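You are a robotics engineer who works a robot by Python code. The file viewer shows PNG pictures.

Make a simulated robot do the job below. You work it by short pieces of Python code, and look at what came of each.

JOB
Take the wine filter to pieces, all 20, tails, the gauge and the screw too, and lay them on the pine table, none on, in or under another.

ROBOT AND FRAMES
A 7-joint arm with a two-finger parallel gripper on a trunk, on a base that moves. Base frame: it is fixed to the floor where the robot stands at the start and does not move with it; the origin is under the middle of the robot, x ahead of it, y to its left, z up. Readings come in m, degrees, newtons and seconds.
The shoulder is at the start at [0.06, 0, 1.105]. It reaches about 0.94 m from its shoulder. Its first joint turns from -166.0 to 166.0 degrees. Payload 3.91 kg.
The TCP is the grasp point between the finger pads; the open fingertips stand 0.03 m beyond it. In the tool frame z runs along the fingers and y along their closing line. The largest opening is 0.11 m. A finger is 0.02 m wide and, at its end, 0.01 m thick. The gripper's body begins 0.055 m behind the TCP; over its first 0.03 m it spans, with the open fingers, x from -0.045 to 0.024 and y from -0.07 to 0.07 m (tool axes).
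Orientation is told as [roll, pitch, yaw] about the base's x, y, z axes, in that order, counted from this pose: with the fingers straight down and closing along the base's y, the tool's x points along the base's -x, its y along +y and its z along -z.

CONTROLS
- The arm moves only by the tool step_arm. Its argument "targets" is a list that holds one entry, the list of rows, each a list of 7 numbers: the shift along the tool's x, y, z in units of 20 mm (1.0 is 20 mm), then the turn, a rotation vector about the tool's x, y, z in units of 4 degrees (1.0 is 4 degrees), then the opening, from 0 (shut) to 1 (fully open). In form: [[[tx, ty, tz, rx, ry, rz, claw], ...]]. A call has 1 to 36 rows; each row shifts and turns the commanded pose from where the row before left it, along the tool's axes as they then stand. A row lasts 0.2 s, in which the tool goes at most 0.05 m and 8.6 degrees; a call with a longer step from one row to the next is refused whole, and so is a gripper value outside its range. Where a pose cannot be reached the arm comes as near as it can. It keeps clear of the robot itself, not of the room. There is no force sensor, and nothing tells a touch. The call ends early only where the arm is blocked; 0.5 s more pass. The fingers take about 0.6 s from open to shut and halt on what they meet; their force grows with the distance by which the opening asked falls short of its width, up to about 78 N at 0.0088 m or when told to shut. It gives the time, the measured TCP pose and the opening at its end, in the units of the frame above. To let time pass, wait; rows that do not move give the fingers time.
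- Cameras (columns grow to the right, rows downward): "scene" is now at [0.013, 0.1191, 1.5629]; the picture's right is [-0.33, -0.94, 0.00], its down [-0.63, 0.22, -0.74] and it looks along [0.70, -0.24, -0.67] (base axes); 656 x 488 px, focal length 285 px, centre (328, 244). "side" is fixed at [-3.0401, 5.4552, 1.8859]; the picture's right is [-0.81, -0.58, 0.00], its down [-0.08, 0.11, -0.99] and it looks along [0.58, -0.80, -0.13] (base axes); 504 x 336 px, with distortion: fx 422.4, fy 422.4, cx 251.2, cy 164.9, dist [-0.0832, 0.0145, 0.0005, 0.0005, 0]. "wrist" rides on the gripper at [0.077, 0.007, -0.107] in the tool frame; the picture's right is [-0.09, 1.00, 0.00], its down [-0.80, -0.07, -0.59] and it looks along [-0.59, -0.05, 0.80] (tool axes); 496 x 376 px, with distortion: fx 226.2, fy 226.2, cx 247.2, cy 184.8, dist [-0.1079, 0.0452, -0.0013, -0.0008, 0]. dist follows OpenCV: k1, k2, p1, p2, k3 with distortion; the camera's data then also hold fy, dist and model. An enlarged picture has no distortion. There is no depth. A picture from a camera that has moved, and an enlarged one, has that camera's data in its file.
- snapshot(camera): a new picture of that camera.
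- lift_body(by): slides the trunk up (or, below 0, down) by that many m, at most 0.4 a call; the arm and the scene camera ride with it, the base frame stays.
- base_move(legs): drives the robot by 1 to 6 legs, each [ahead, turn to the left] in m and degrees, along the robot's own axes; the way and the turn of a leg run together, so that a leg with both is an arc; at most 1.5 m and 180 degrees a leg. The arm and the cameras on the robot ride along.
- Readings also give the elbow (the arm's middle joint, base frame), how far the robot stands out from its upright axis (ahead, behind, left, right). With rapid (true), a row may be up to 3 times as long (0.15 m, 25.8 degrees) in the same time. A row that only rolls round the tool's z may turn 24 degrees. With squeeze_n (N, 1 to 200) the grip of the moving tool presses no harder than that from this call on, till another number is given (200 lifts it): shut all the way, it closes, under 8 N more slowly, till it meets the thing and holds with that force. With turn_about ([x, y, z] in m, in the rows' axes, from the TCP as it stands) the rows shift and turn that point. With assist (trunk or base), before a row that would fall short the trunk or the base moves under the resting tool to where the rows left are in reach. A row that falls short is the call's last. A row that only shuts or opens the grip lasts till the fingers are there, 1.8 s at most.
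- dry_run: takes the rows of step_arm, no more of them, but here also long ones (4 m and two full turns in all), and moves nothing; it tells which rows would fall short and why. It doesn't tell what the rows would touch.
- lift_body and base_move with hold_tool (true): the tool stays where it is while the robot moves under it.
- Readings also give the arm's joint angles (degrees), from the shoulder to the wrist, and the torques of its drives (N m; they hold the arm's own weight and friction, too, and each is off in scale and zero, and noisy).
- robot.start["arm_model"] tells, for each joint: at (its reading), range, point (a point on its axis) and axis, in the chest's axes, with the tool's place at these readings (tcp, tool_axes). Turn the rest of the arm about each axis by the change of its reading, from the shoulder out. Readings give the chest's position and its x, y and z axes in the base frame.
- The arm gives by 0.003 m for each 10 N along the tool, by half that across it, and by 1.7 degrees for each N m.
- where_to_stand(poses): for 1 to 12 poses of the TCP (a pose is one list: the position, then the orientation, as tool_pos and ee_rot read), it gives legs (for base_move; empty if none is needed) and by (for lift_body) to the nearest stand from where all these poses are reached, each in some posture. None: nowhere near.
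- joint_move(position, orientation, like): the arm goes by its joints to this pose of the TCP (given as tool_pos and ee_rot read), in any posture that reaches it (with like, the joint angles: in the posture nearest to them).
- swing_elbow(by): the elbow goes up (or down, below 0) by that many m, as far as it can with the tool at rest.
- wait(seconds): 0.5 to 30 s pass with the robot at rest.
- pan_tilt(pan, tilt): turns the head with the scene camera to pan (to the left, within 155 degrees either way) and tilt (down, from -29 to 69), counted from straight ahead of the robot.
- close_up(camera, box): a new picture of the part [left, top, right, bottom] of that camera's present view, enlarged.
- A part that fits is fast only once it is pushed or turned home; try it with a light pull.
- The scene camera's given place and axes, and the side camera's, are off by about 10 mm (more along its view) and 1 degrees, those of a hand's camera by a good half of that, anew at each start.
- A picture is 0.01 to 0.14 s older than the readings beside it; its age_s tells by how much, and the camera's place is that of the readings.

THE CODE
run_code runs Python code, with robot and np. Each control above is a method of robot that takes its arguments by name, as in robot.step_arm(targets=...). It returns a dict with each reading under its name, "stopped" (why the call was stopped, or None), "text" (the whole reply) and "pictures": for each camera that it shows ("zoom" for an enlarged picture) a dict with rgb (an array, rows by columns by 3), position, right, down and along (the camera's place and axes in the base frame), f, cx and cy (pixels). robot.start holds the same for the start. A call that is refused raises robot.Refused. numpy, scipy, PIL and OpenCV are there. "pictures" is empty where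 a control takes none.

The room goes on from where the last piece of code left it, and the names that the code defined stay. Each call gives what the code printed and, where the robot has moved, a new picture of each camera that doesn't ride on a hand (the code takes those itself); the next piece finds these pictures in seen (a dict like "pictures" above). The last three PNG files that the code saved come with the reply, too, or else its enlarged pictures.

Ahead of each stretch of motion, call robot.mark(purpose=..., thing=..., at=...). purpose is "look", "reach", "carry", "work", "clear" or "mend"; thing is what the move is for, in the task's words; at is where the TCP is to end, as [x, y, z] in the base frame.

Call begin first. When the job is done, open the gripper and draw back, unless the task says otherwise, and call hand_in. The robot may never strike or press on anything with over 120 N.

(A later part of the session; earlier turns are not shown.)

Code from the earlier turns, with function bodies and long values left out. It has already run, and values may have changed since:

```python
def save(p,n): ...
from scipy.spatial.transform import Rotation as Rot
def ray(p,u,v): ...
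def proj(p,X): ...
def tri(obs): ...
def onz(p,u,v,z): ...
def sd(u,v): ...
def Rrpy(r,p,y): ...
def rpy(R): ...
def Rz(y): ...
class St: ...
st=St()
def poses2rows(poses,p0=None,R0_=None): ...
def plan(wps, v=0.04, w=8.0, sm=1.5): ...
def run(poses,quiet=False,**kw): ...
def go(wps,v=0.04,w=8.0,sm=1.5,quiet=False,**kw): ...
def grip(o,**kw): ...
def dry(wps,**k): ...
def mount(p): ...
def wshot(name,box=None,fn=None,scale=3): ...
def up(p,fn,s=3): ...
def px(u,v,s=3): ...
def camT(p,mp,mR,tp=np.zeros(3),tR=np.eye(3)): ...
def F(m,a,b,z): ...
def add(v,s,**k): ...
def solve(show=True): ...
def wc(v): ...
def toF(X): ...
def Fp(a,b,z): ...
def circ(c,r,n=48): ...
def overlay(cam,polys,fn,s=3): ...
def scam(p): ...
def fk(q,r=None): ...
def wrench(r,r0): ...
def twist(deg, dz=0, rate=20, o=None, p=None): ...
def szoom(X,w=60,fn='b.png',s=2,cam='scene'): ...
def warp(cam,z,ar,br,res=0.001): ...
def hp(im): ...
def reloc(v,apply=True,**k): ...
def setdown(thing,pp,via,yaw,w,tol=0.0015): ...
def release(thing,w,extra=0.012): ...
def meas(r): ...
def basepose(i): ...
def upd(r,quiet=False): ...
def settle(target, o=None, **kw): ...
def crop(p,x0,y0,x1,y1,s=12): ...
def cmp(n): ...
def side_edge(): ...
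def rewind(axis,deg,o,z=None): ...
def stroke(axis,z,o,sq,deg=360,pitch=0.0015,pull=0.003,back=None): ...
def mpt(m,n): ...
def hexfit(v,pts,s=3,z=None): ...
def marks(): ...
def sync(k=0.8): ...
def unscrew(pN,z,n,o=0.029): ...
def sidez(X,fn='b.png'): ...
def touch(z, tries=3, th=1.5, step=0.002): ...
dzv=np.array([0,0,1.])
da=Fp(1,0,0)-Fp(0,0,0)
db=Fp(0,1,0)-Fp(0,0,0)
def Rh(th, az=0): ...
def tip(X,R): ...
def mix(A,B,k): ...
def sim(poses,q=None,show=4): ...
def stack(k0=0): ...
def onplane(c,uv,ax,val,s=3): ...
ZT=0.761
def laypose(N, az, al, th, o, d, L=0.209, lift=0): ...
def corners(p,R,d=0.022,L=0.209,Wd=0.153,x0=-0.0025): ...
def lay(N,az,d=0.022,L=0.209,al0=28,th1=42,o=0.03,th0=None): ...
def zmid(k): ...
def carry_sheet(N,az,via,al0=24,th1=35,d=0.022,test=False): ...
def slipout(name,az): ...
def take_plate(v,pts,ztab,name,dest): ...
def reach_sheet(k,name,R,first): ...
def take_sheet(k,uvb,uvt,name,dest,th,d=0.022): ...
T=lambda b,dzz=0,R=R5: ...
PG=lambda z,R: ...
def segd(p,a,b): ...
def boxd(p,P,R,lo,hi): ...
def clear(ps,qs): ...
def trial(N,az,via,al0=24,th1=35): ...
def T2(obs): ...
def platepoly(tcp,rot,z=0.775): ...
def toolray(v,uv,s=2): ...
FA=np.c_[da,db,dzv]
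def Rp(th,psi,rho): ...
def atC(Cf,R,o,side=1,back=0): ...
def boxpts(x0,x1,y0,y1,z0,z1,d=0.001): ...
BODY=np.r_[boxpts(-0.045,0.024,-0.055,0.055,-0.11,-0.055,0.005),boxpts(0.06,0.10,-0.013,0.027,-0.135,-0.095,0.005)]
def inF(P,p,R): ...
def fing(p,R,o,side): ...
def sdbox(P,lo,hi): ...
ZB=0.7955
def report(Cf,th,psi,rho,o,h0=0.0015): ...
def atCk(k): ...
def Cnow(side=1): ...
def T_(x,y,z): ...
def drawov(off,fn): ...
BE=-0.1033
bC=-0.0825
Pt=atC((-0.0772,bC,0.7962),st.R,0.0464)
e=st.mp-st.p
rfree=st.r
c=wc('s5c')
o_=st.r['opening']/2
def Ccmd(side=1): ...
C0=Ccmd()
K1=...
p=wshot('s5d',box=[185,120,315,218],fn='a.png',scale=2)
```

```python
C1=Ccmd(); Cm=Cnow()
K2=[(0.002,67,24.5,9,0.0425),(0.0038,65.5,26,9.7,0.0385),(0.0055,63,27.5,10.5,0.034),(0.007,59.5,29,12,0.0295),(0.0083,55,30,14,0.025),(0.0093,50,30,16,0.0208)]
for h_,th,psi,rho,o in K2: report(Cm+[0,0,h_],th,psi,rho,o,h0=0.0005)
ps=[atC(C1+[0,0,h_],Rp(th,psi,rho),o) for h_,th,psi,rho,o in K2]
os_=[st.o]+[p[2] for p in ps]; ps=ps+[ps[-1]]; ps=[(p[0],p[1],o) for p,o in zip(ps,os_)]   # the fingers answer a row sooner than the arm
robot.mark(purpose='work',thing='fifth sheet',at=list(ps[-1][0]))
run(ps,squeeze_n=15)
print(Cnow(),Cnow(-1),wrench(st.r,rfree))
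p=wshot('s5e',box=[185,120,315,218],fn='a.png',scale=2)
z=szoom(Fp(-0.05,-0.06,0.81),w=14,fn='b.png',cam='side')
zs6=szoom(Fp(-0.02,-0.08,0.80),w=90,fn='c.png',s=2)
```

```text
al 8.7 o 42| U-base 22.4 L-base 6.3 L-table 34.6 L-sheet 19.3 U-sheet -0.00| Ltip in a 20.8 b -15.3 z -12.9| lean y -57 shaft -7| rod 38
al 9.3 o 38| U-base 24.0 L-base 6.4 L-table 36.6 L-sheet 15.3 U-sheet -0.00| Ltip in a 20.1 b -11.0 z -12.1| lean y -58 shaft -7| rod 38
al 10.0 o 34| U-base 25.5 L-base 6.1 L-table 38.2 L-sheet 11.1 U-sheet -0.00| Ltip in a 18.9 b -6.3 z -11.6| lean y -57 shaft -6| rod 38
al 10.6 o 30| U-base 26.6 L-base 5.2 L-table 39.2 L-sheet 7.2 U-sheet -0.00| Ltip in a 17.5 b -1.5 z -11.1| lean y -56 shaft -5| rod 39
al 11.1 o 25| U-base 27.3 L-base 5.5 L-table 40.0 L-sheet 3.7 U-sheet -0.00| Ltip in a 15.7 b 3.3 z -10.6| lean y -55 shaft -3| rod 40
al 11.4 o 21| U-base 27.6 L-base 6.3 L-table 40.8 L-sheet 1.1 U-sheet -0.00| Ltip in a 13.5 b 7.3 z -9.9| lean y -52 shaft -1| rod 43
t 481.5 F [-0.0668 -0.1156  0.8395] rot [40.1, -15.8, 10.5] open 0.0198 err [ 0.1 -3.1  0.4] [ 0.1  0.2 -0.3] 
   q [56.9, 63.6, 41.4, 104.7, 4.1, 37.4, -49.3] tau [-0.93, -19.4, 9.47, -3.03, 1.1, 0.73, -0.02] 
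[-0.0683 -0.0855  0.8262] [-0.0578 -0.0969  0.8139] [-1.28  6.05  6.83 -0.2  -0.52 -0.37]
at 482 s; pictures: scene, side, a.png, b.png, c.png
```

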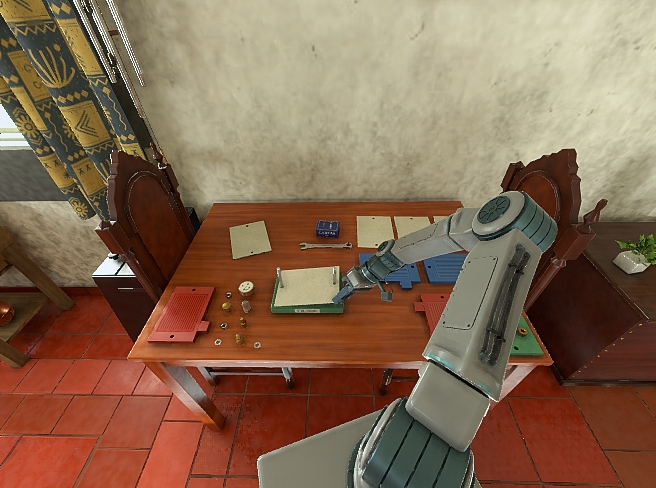

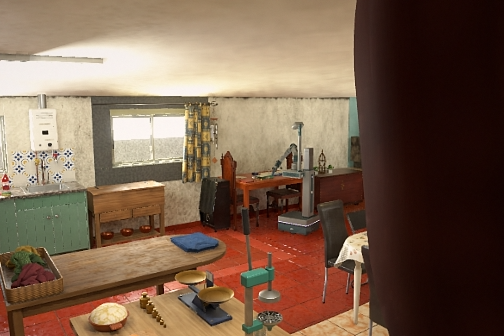

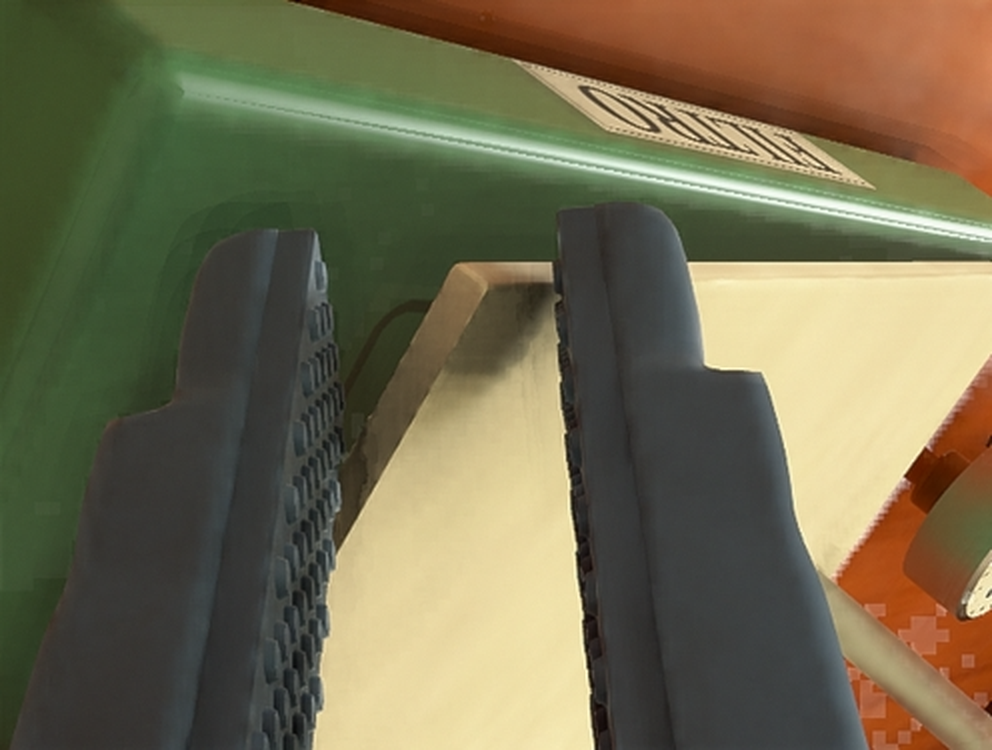

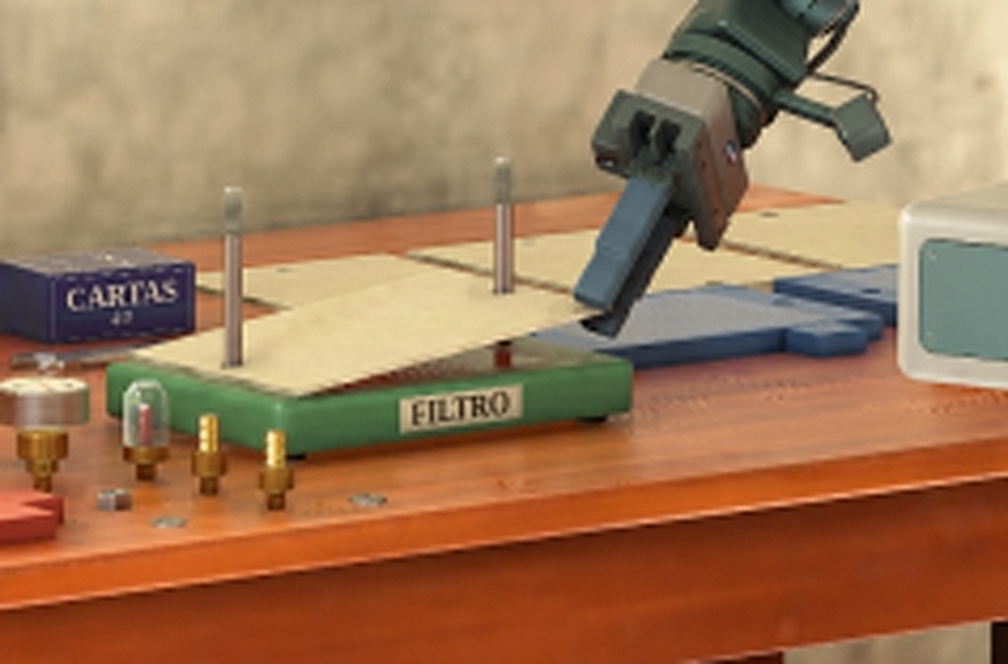

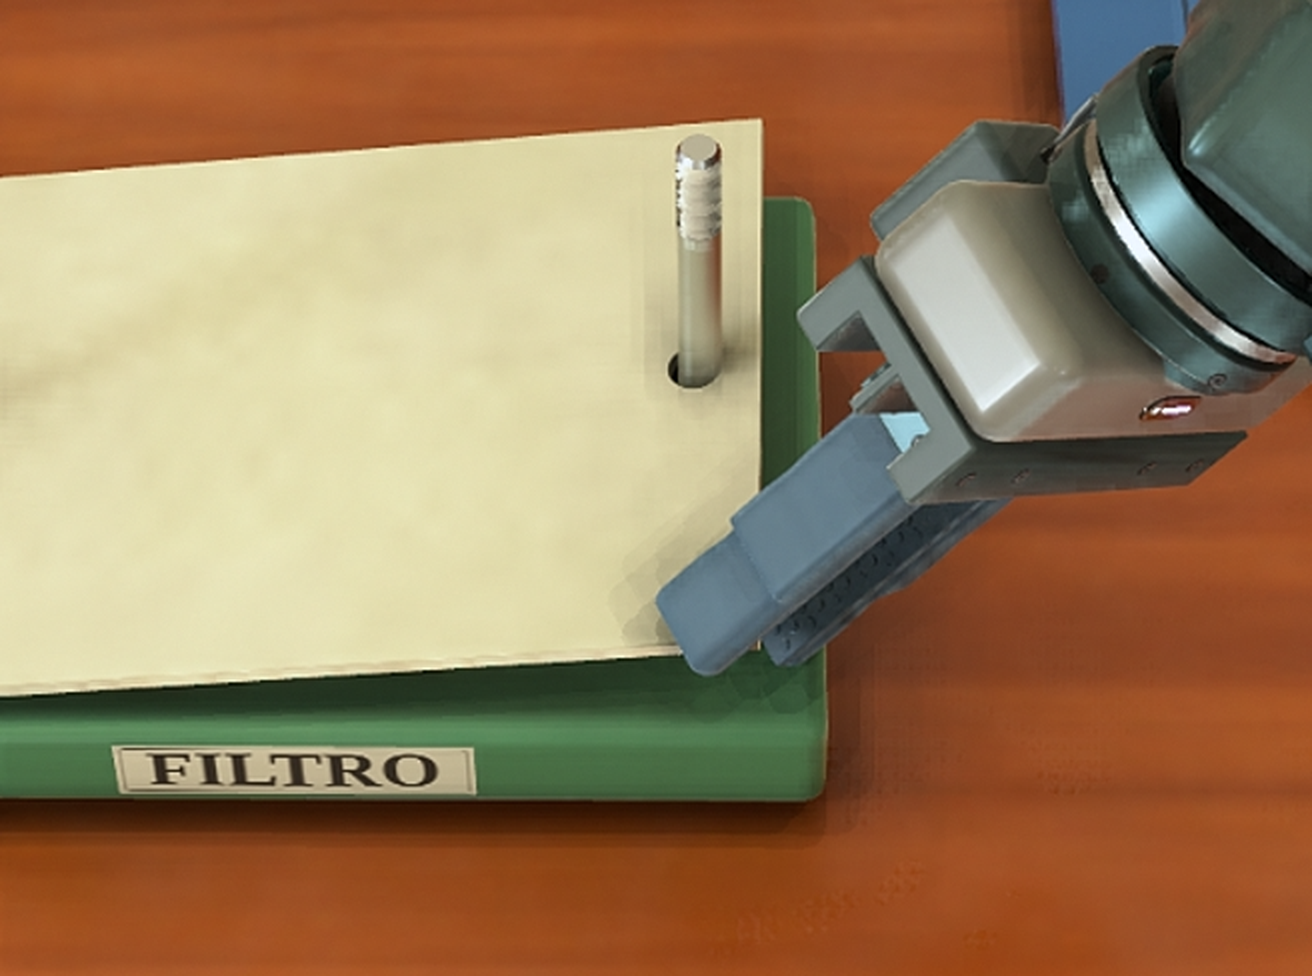

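```python
c=wc('s5e'); cs=scam(zs6)
X,e=tri([(c,*px(486,283,2)),(cs,*px(760,643,2))]); print('top corner',toF(X),np.round(e,4))
for uv in [(486,283),(460,263)]: print(onplane(c,uv,0,-0.0755,2),onplane(c,uv,1,-0.1015,2))
for uv in [(336,552),(992,279),(992,262)]: print(uv,onplane(c,uv,0,-0.0755,2),onplane(c,uv,1,-0.1015,2))
print('scene',onplane(cs,(760,643),0,-0.0762,2),onplane(cs,(762,119),0,0.0762,2),onplane(cs,(0,686),0,-0.0762,2),onplane(cs,(0,178),0,0.0762,2),'rodtop',toF(onz(cs,*px(699,150,2),0.8945)))
Lt=Cnow(-1); u=FA.T@-st.mR[:,2]; s_=(-0.1015-Lt[1])/u[1]; print('contact',s_,Lt+u*s_)
print('cmd L',Ccmd(-1),'meas',Lt)
```

```text
top corner [-0.0785 -0.1023  0.8241] [0.0004 0.0004]
[-0.0755 -0.0952  0.8197] [-0.0779 -0.1015  0.8239]
[-0.0755 -0.0956  0.8165] [-0.0777 -0.1015  0.8205]
(336, 552) [-0.0755 -0.1445  0.852 ] [-0.0484 -0.1015  0.8237]
(992, 279) [-0.0755  0.0598  0.8051] [-0.1022 -0.1015  0.8603]
(992, 262) [-0.0755  0.0741  0.7985] [-0.1031 -0.1015  0.8596]
scene [-0.0762 -0.1023  0.8202] [ 0.0762 -0.1042  0.8209] [-0.0762  0.0632  0.8037] [0.0762 0.083  0.7999] rodtop [-0.0015 -0.0896  0.8945]
contact 0.006914815583520942 [-0.0568 -0.1015  0.819 ]
cmd L [-0.0586 -0.0943  0.8132] meas [-0.0578 -0.0969  0.8139]
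at 482 s; pictures: none, as the robot has not moved
```

```python
K0=toF(st.p+st.R@np.array([-0.0095,-st.o/2,0.03-0.0069])); Kend=np.array([-0.0585,-0.1015,0.8200]); print(K0)
K3=[(47,28.5,15,0.0069,0.0208,0),(41,24.5,13,0.0071,0.0208,0.05),(34.5,20,10.5,0.0078,0.0208,0.15),(28,15.5,8,0.0092,0.0208,0.3),(21.5,11,5.5,0.0115,0.0208,0.5),(15.5,6.5,3.2,0.0145,0.0208,0.7),(10.5,2.7,1.3,0.018,0.0168,0.85),(7.7,0.6,0.3,0.021,0.0128,0.95),(7,0,0,0.0225,0.0128,1)]
ps=[atC(K0+(Kend-K0)*k,Rp(th,psi,rho),o,-1,s_) for th,psi,rho,s_,o,k in K3]
for p,R,o in ps:
    L=fing(p,R,o,-1); B=inF(BODY,p,R); U=fing(p,R,o,1)
    m=(U[:,0]>-0.078)&(U[:,1]>-0.102); 
    print('L-base %.1f body-table %.1f U over sheet %.1f'%(1e3*sdbox(L,(-0.0795,-0.119,0.766),(0.079,0.119,ZB)).min(),1e3*(B[:,2].min()-ZT),1e3*(U[m,2]-(0.8235-(U[m,1]+0.102)*0.122)).min()))
os_=[st.o]+[p[2] for p in ps[:-1]]; ps=[(p[0],p[1],o) for p,o in zip(ps,os_)]
qs=sim(ps); t=robot.dry_run(targets=[poses2rows(ps)])['text']; print(t)
assert 'every row' in t
robot.mark(purpose='reach',thing='fifth sheet',at=list(ps[-1][0]))
run(ps)
print(Cnow(),Cnow(-1))
p=wshot('s5f',box=[185,120,315,218],fn='a.png',scale=2)
z=szoom(Fp(-0.05,-0.10,0.81),w=14,fn='b.png',cam='side')
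zs7=szoom(Fp(-0.02,-0.03,0.80),w=100,fn='c.png',s=2)
```

```text
[-0.0576 -0.0988  0.8183]
L-base 6.1 body-table 74.4 U over sheet 2.9
L-base 6.4 body-table 66.9 U over sheet 5.0
L-base 6.8 body-table 58.3 U over sheet 7.2
L-base 7.2 body-table 49.4 U over sheet 9.2
L-base 7.9 body-table 40.5 U over sheet 11.3
L-base 9.0 body-table 32.5 U over sheet 13.5
L-base 9.4 body-table 24.4 U over sheet 11.6
L-base 9.0 body-table 19.2 U over sheet 9.0
L-base 8.9 body-table 18.4 U over sheet 9.4
min [ 57.  65.  42.  97.   5.  40. -49.] max [ 71.  89.  49. 103.  24.  52. -47.] end [ 71.  89.  49.  97.  24.  51. -49.] maxstep 4.0 elbow [-0.2742 -0.4771  1.0847]
every row is in reach
t 483.6 F [-0.0684 -0.1102  0.8296] rot [83.0, 0.1, -18.9] open 0.0151 err [-1.  -1.8  2.3] [0.  0.1 0.3] 
   q [71.3, 88.7, 48.4, 97.5, 24.5, 51.7, -48.7] tau [1.73, -19.26, 9.24, -0.55, 0.85, 0.82, 0.05] 
[-0.059  -0.0795  0.8334] [-0.0591 -0.0813  0.8184]
at 484 s; pictures: scene, side, a.png, b.png, c.png
```

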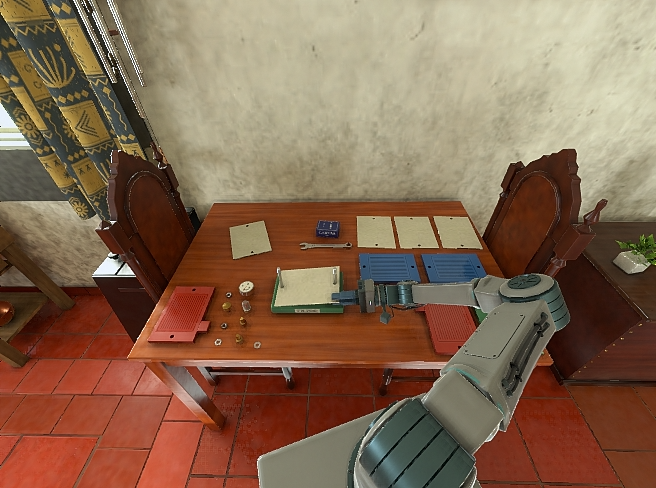

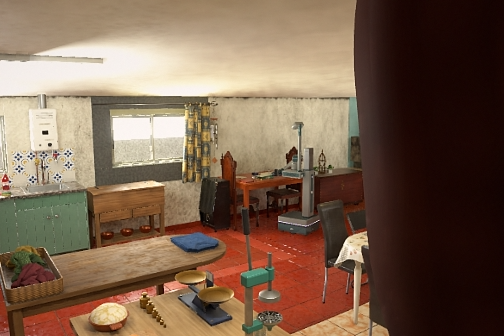

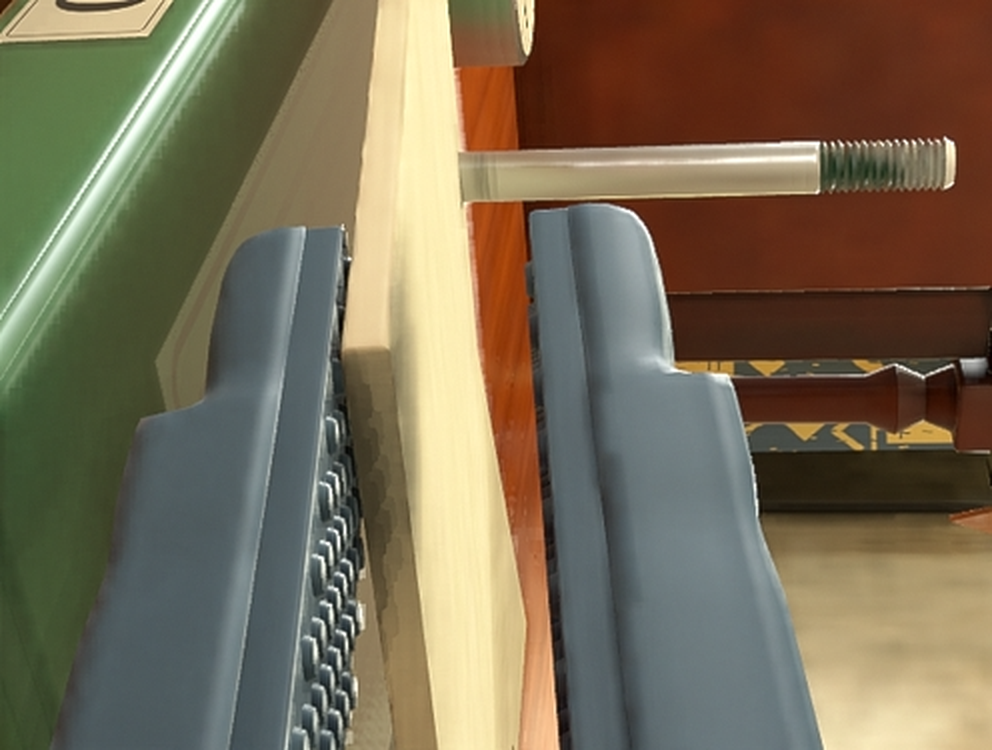

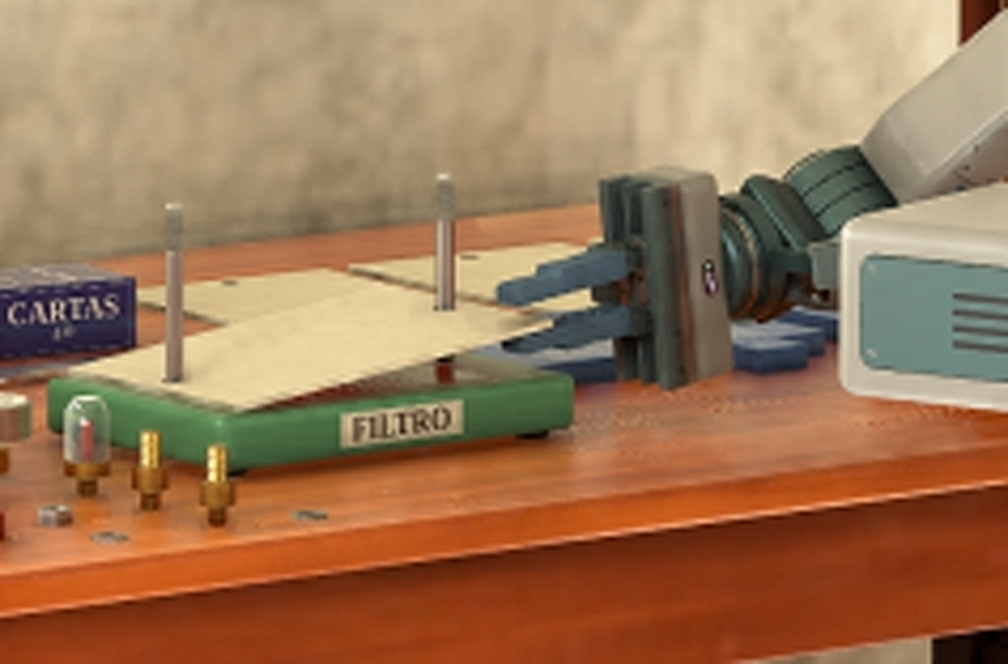

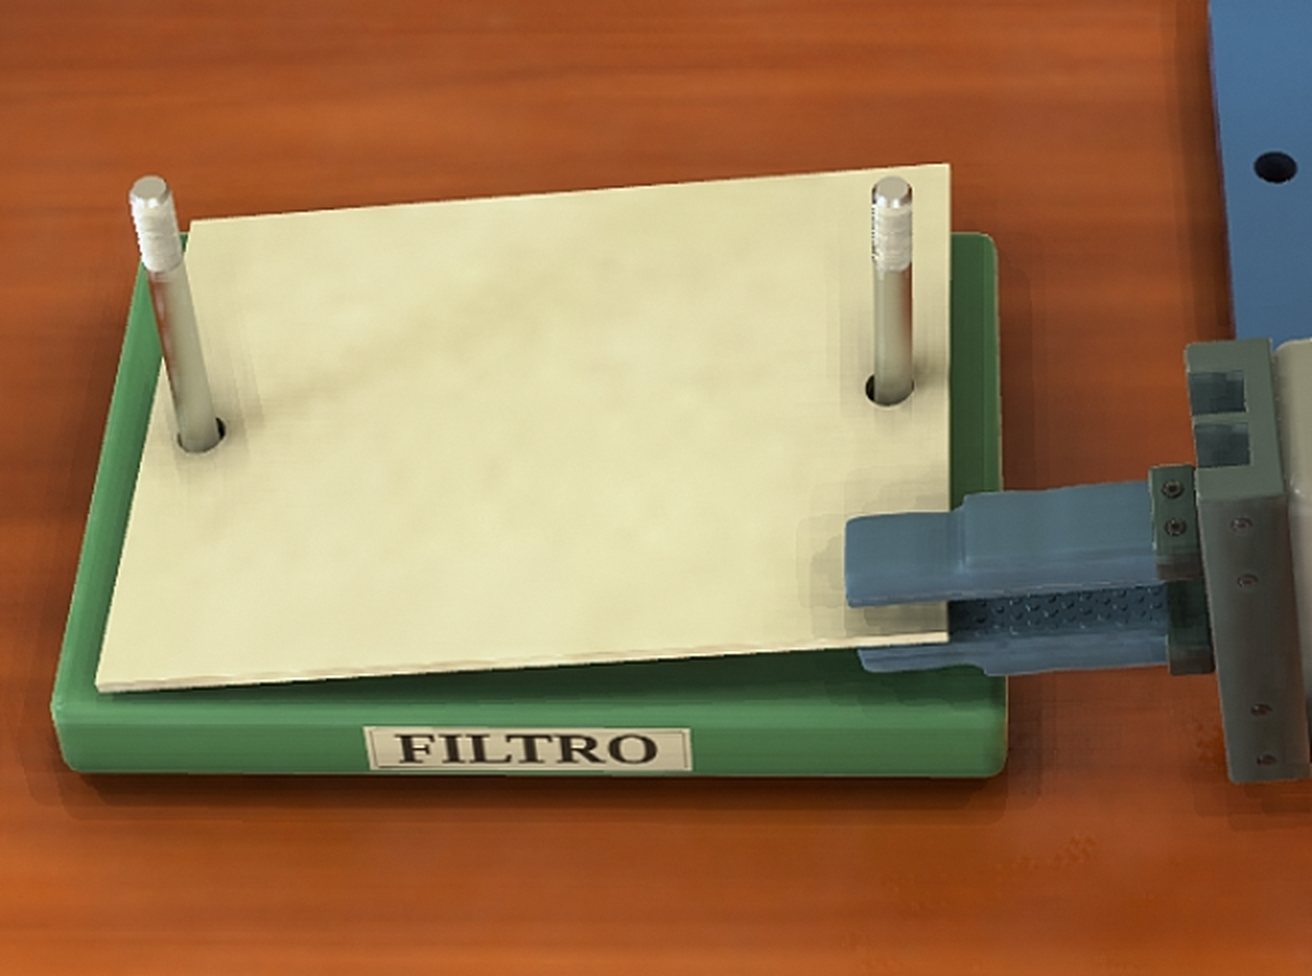

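```python
p1=st.p-st.R[:,1]*0.0068
run([(st.p-st.R[:,1]*0.004,st.R,st.o),(p1,st.R,0.008),(p1,st.R,0)],squeeze_n=40); rg=st.r
assert 0.001<st.r['opening']<0.006
cen=Fp(0,0,0.809); rel=st.mR.T@(cen-st.mp)
def atcen(z,R,e=np.zeros(3)): return Fp(0,0,z)-R@rel-e,R,0
e=st.mp-st.p; print(e@FA)
Rl=Rot.from_rotvec(Rot.from_matrix(st.R@st.mR.T).as_rotvec()).as_matrix()
robot.mark(purpose='carry',thing='fifth sheet',at=list(Fp(-0.21,-0.33,0.80)))
eh=e*[1,1,0]*0.6
ps=[atcen(z,Rh(th,90),k*e+(1-k)*eh) for z,th,k in[(0.8125,6,0.8),(0.819,4.2,0.5),(0.827,2.3,0.2),(0.836,0.8,0),(0.845,0,0),(0.853,0,0),(0.857,0,0)]]
run(ps); print(wrench(st.r,rg),toF(st.mp+st.mR@rel))
zs8=szoom(Fp(-0.02,-0.03,0.83),w=100,fn='c.png',s=2)
```

```text
t 485.3 F [-0.0678 -0.1106  0.8215] rot [83.1, 0.1, -18.9] open 0.0033 err [-0.3 -1.6  1. ] [0.1 0.1 0.3] 
   q [71.1, 89.6, 48.0, 96.6, 24.2, 52.0, -49.1] tau [1.33, -19.35, 9.22, -1.02, 0.84, 0.86, 0.04] 
[ 0.0002 -0.0016  0.001 ]
t 487.2 F [-0.0689 -0.1109  0.8573] rot [90.1, 0.4, -18.9] open 0.0033 err [-0.7 -0.8  1.3] [0.2 0.3 0.3] 
   q [73.3, 90.1, 50.8, 97.9, 26.4, 55.9, -48.8] tau [1.83, -19.78, 9.96, -1.09, 1.14, 0.85, -0.02] 
[-0.48 -0.01  1.9  -0.13 -0.02 -0.41] [-0.0011  0.0003  0.858 ]
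at 487 s; pictures: scene, side, c.png
```

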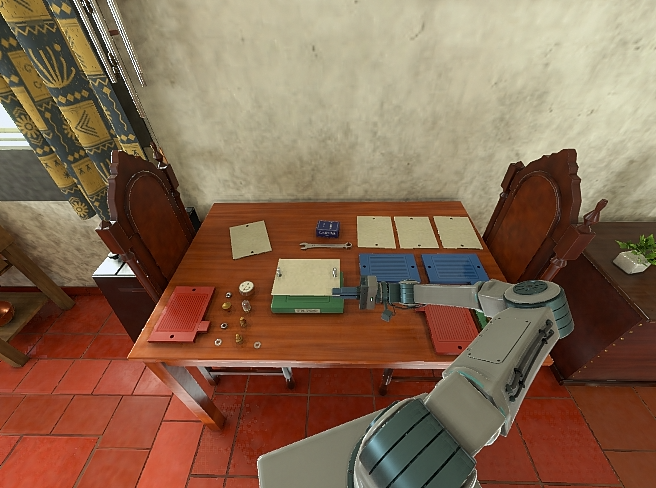

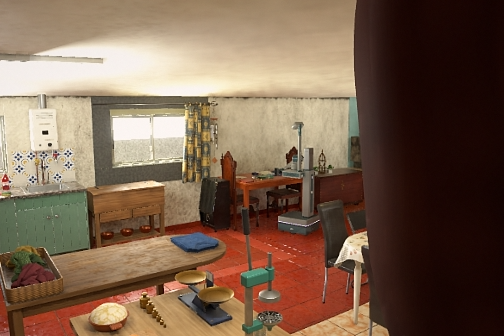

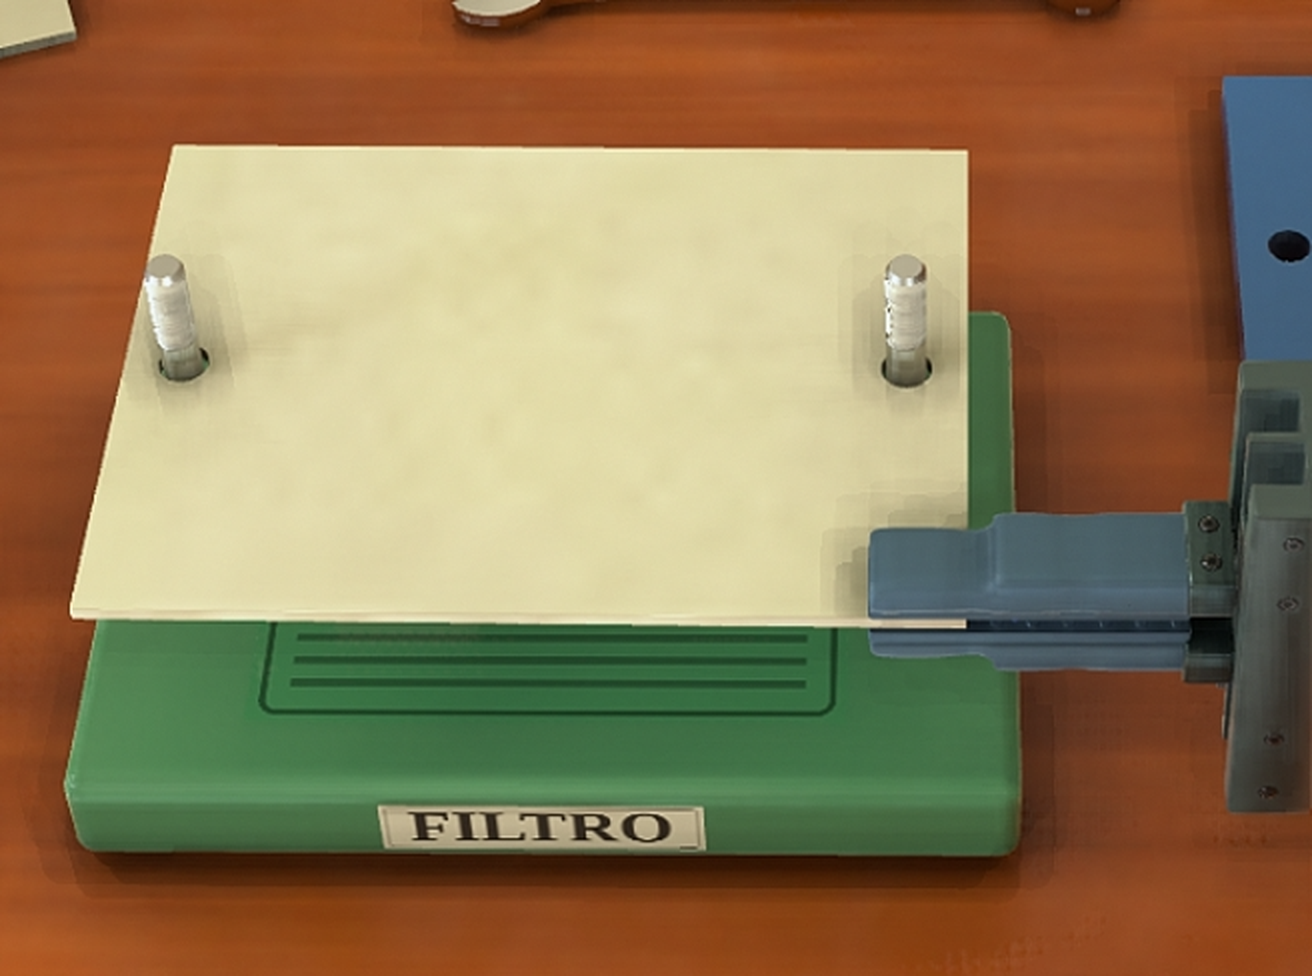

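```python
zs9=szoom(Fp(-0.11,-0.25,0.77),w=130,fn='a.png',s=2)
N5=(-0.2165,-0.346); d5=0.021
def shp(N): return [Fp(N[0]-0.0085+x,N[1]+y,ZT+0.0036) for x,y in[(0,0),(0.153,0),(0.153,0.209),(0,0.209),(0,0)]]
overlay(scam(zs9),[shp(N5),[Fp(-0.231,-0.4,ZT),Fp(-0.231,0,ZT)]],'a.png',2)
up5=st.p.copy(); up5[2]=0.915
Pl=laypose(N5,90,24,24,0,d5)
wp=[(up5,None,None,0.01),(Fp(-0.125,-0.215,0.935),Rh(5,90),None),(Fp(-0.2,-0.32,0.915),Rh(18,90),None),(Pl[0]+dzv*0.025,Pl[1],None),(Pl[0]+dzv*0.006,None,None,0.015)]
ps=plan(wp,v=0.035,w=6,sm=2)
SH=boxpts(0.0085-0.153,0.0085,-0.0018,0.0018,0.03-d5,0.03-d5+0.209,0.004)
for p,R,o in ps:
    S=inF(SH,p,R); rd=min(np.hypot(np.maximum(np.hypot(S[:,0],S[:,1]-b)-0.005,0),np.maximum(S[:,2]-0.8945,0)).min() for b in(-0.0895,0.0895))
    print(toF(p),'rod %.0f base %.0f table %.0f'%(rd*1e3,1e3*sdbox(S,(-0.0795,-0.119,0.766),(0.079,0.119,ZB)).min(),1e3*(S[:,2].min()-ZT)))
for th1 in(35,40):
    E=laypose(N5,90,7,th1,0.03,d5); B=inF(BODY,E[0]-db*0.027,E[1]); print(th1,'body over plate 2',1e3*sdbox(B,(-0.214,-0.519,0.761),(-0.006,-0.381,0.7755)).min(),B[:,2].min())
E=laypose(N5,90,7,38,0.03,d5); full=wp+[Pl,E,(E[0]-db*0.027,None,None),(E[0]-db*0.04+dzv*0.015,None,None)]
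dry(full,v=0.035,w=6,sm=2); q=sim(plan(full,v=0.035,w=6,sm=2)); print(q[::3].round())
```

```text
[-0.0685 -0.11    0.8586] rod 0 base 61 table 96
[-0.0685 -0.11    0.8656] rod 0 base 68 table 103
[-0.0685 -0.11    0.8754] rod 0 base 78 table 113
[-0.0685 -0.11    0.8852] rod 0 base 88 table 122
[-0.0685 -0.11    0.895 ] rod 0 base 98 table 132
[-0.0685 -0.11    0.9048] rod 8 base 107 table 142
[-0.0725 -0.1175  0.9135] rod 16 base 115 table 149
[-0.0839 -0.1386  0.9204] rod 20 base 118 table 152
[-0.0999 -0.1683  0.9261] rod 26 base 118 table 153
[-0.1161 -0.1979  0.9311] rod 26 base 117 table 152
[-0.1338 -0.2267  0.9317] rod 19 base 109 table 144
[-0.1532 -0.2544  0.9275] rod 4 base 93 table 127
[-0.1729 -0.282   0.9222] rod 23 base 75 table 109
[-0.1917 -0.3077  0.9141] rod 43 base 54 table 88
[-0.207  -0.3261  0.8959] rod 65 base 22 table 56
[-0.2148 -0.3338  0.8738] rod 78 base 14 table 25
[-0.2165 -0.3354  0.8611] rod 80 base 17 table 10
[-0.2165 -0.3354  0.8573] rod 80 base 17 table 6
35 body over plate 2 14.91350292658311 0.7904135029265831
40 body over plate 2 21.4673220668552 0.7969673220668552
every row is in reach
min [ 73.  65.  33.  98.   3.  51. -50.] max [ 97.  90.  54. 111.  29.  66. -45.] end [ 94.  65.  33. 107.   3.  55. -50.] maxstep 5.0 elbow [-0.4163 -0.534   1.2347]
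[[ 73.  90.  51.  98.  26.  56. -49.]
 [ 74.  87.  53. 101.  28.  55. -48.]
 [ 76.  84.  54. 104.  29.  55. -46.]
 [ 86.  76.  51. 108.  25.  61. -45.]
 [ 94.  68.  46. 111.  18.  66. -46.]
 [ 97.  66.  40. 111.  10.  63. -50.]
 [ 94.  67.  35. 111.   5.  52. -50.]
 [ 94.  65.  33. 107.   3.  55. -50.]]
at 487 s; pictures: scene, side, a.png
```

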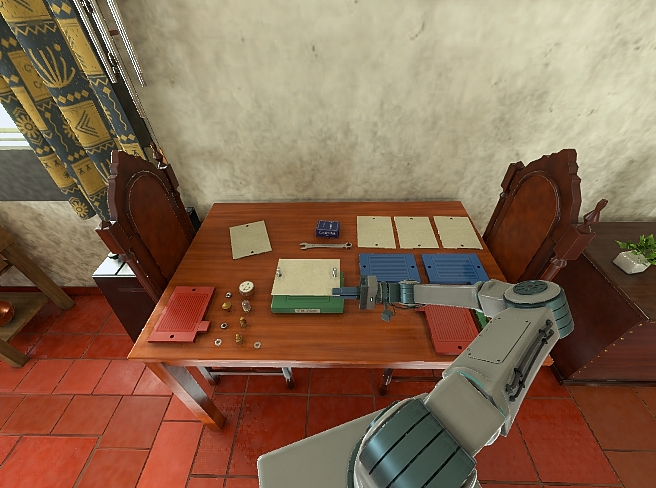

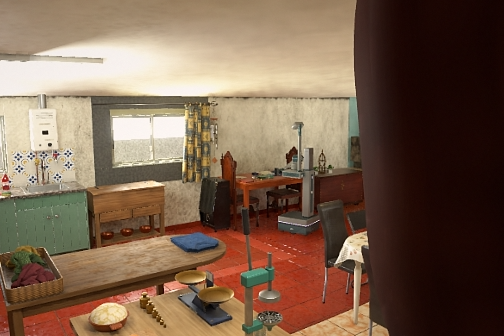

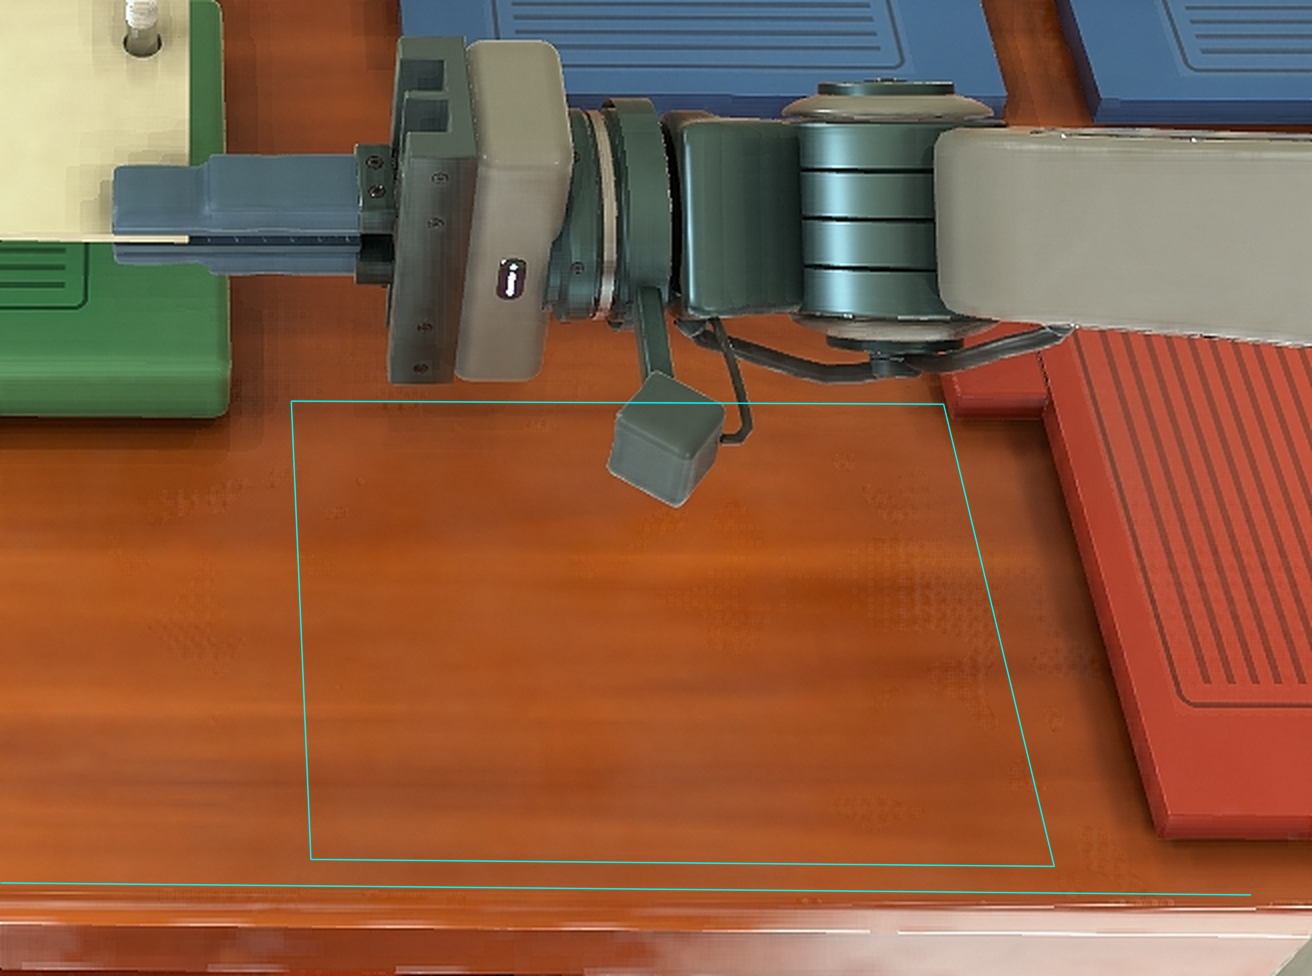

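```python
N5=(-0.2185,-0.344); Pl=laypose(N5,90,24,24,0,d5)
wp=[(up5,None,None,0.01),(Fp(-0.15,-0.225,0.928),Rh(2,90),None),(Fp(-0.207,-0.32,0.912),Rh(17,90),None),(Pl[0]+dzv*0.025,Pl[1],None),(Pl[0]+dzv*0.006,None,None,0.015)]
ps=plan(wp,v=0.035,w=6,sm=2); out=[]
for p,R,o in ps[5:]:
    S=inF(SH,p,R); rd=min(np.hypot(np.maximum(np.hypot(S[:,0],S[:,1]-b)-0.005,0),np.maximum(S[:,2]-0.8945,0)).min() for b in(-0.0895,0.0895))
    out.append((round(rd*1e3),round(1e3*sdbox(S,(-0.0795,-0.119,0.766),(0.079,0.119,ZB)).min()),round(1e3*(S[:,2].min()-ZT))))
print(out)
for th1 in(35,38,42):
    E=lay(N5,90,d=d5,al0=24,th1=th1)[-1]
    for sft in(0,0.02,0.025):
        L=fing(E[0]-db*sft,E[1],E[2],-1); print(th1,sft,'finger-plate2 %.1f table %.1f'%(1e3*sdbox(L,(-0.216,-0.519,0.761),(-0.006,-0.379,0.7755)).min(),1e3*(L[:,2].min()-ZT)),toF(E[0]-db*sft+E[1]@[0,-E[2]/2,0.03]))
```

```text
[(8, 107, 142), (16, 115, 150), (20, 119, 153), (24, 120, 155), (25, 122, 156), (23, 119, 153), (18, 105, 139), (32, 83, 118), (49, 59, 93), (67, 24, 58), (79, 12, 25), (81, 15, 10), (81, 15, 6)]
35 0 finger-plate2 12.9 table 3.6 [-0.2185 -0.3254  0.7732]
35 0.02 finger-plate2 1.4 table 3.6 [-0.2185 -0.3454  0.7732]
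35 0.025 finger-plate2 -1.0 table 3.6 [-0.2185 -0.3504  0.7732]
38 0 finger-plate2 14.6 table 3.6 [-0.2185 -0.326   0.7729]
38 0.02 finger-plate2 2.3 table 3.6 [-0.2185 -0.346   0.7729]
38 0.025 finger-plate2 0.2 table 3.6 [-0.2185 -0.351   0.7729]
42 0 finger-plate2 16.6 table 3.6 [-0.2185 -0.3268  0.7724]
42 0.02 finger-plate2 3.4 table 3.6 [-0.2185 -0.3468  0.7724]
42 0.025 finger-plate2 1.8 table 3.6 [-0.2185 -0.3518  0.7724]
at 487 s; pictures: none, as the robot has not moved
```

```python
N5=(-0.2195,-0.340); Pl=laypose(N5,90,24,24,0,d5)
up5=st.p+da*0.0004; up5[2]=0.915
wp=[(up5,None,None,0.01),(Fp(-0.15,-0.225,0.928),Rh(2,90),None),(Fp(-0.208,-0.318,0.912),Rh(17,90),None),(Pl[0]+dzv*0.025,Pl[1],None),(Pl[0]+dzv*0.006,None,None,0.015)]
robot.mark(purpose='carry',thing='fifth sheet',at=list(Pl[0]))
go(wp,v=0.035,w=6,sm=2)
print(toF(st.mp)-toF(st.p)); S=inF(SH,st.mp,st.mR); print(S.min(0),S.max(0))
zs9=szoom(Fp(-0.11,-0.22,0.77),w=130,fn='a.png',s=2)
z=szoom(Fp(-0.15,-0.2,0.80),w=14,fn='b.png',cam='side'); wshot('s5g',fn='c.png',scale=2)
```

```text
t 491.2 F [-0.2202 -0.3314  0.8578] rot [65.8, 0.2, -19.2] open 0.0033 err [-1.3 -1.7  0.6] [-0.1  0.3 -0. ] 
   q [97.1, 67.4, 38.2, 111.0, 8.6, 60.8, -50.5] tau [1.03, -18.33, 7.24, -1.88, 0.93, 0.85, 0.01] 
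[-0.0007 -0.002   0.0006]
[-0.229  -0.324   0.7663] [-0.0757 -0.1319  0.8558]
at 491 s; pictures: scene, side, a.png, b.png, c.png
```

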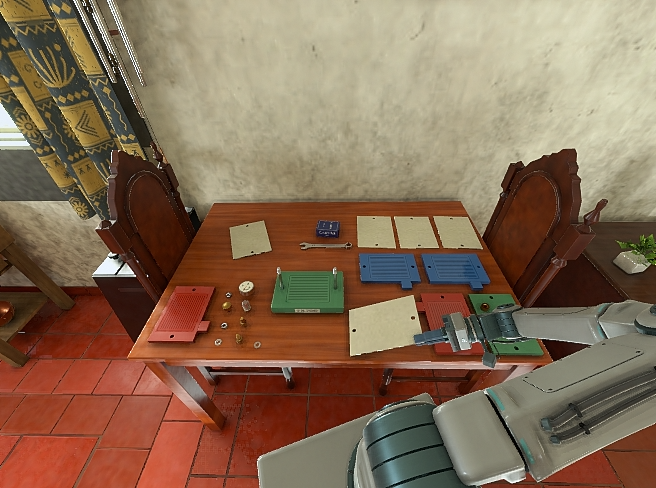

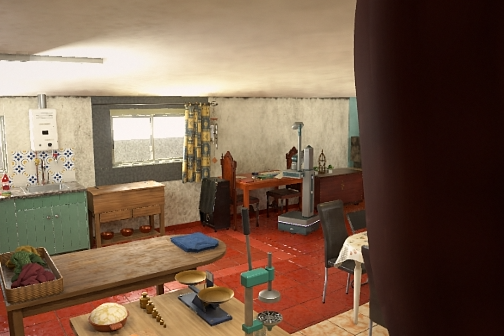

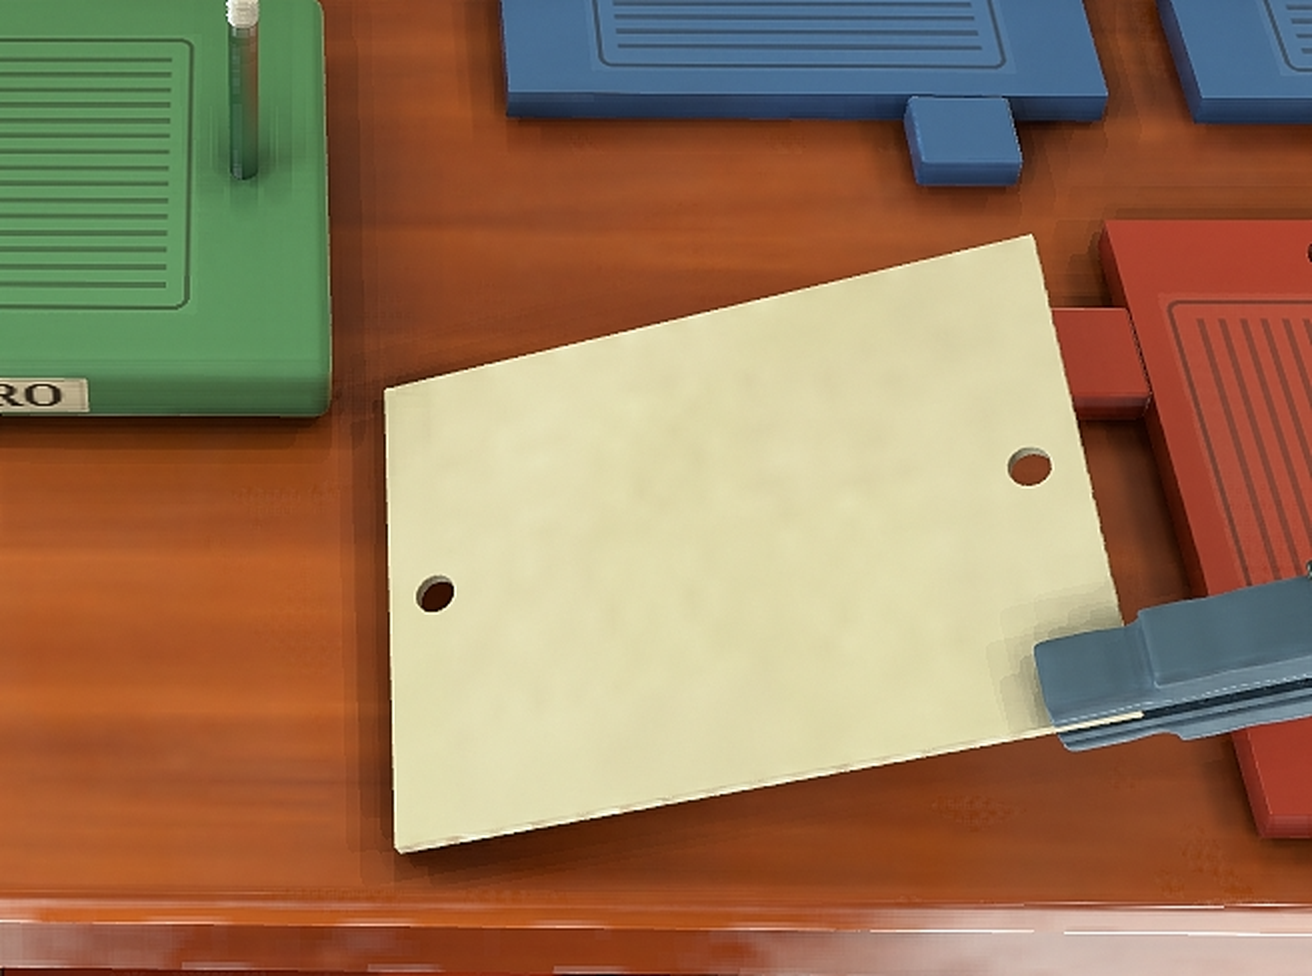

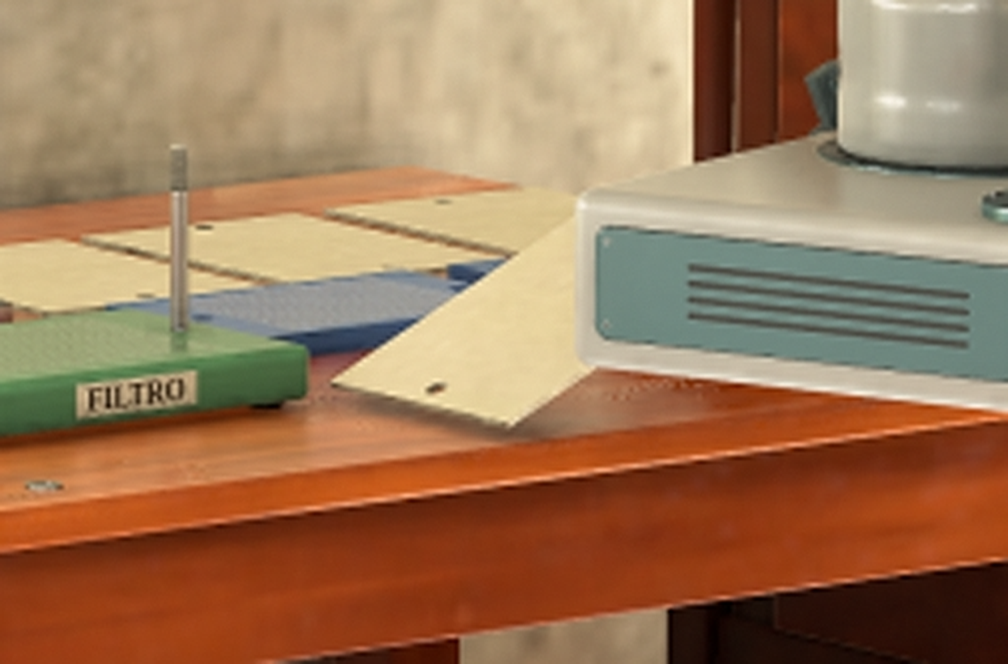

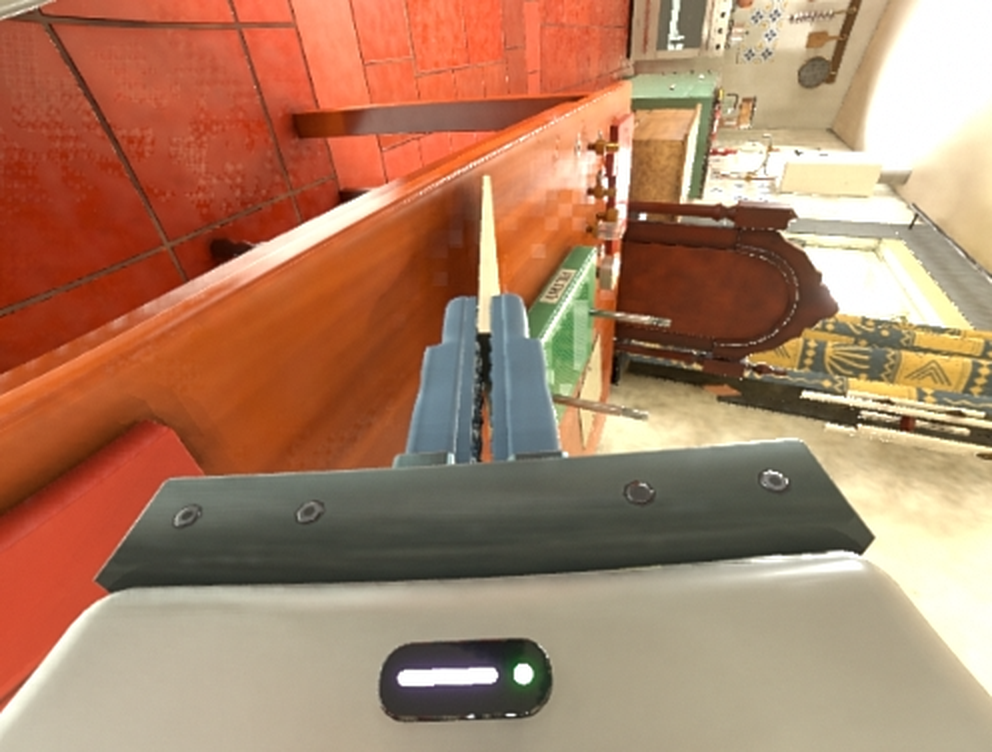

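```python
sync(0.9)
ps=lay(N5,90,d=d5,al0=24,th1=41,o=0.027)
os_=[p[2] for p in ps]; print(np.round(os_,4))
i0=[i for i,o in enumerate(os_) if o>0][0]
os2=os_[:i0+2]+[0.012,0.012,0.0155,0.019,0.023,0.027,0.027,0.027,0.027]; assert len(os2)==len(ps)
ps=[(p[0],p[1],o) for p,o in zip(ps,os2)]
run(ps)
print(Cnow(-1), fing(st.mp,st.mR,st.r['opening'],-1)[:,2].min()-ZT)
zs9=szoom(Fp(-0.11,-0.22,0.77),w=130,fn='a.png',s=2); wshot('s5h',fn='c.png',scale=2)
```

```text
[0.     0.     0.     0.008  0.012  0.0127 0.0145 0.0171 0.0201 0.0234 0.0264 0.027  0.027  0.027 ]
t 494.3 F [-0.2195 -0.3349  0.8028] rot [49.4, 0.1, -19.3] open 0.0266 err [0.5 1.4 0.4] [ 0.4 -0.  -0.1] 
   q [91.6, 65.1, 33.5, 114.3, 2.7, 44.3, -48.2] tau [1.43, -18.77, 6.28, -2.66, 0.58, 0.66, -0.01] 
[-0.2101 -0.3208  0.7731] 0.004170916889681298
at 494 s; pictures: scene, side, a.png, c.png
```

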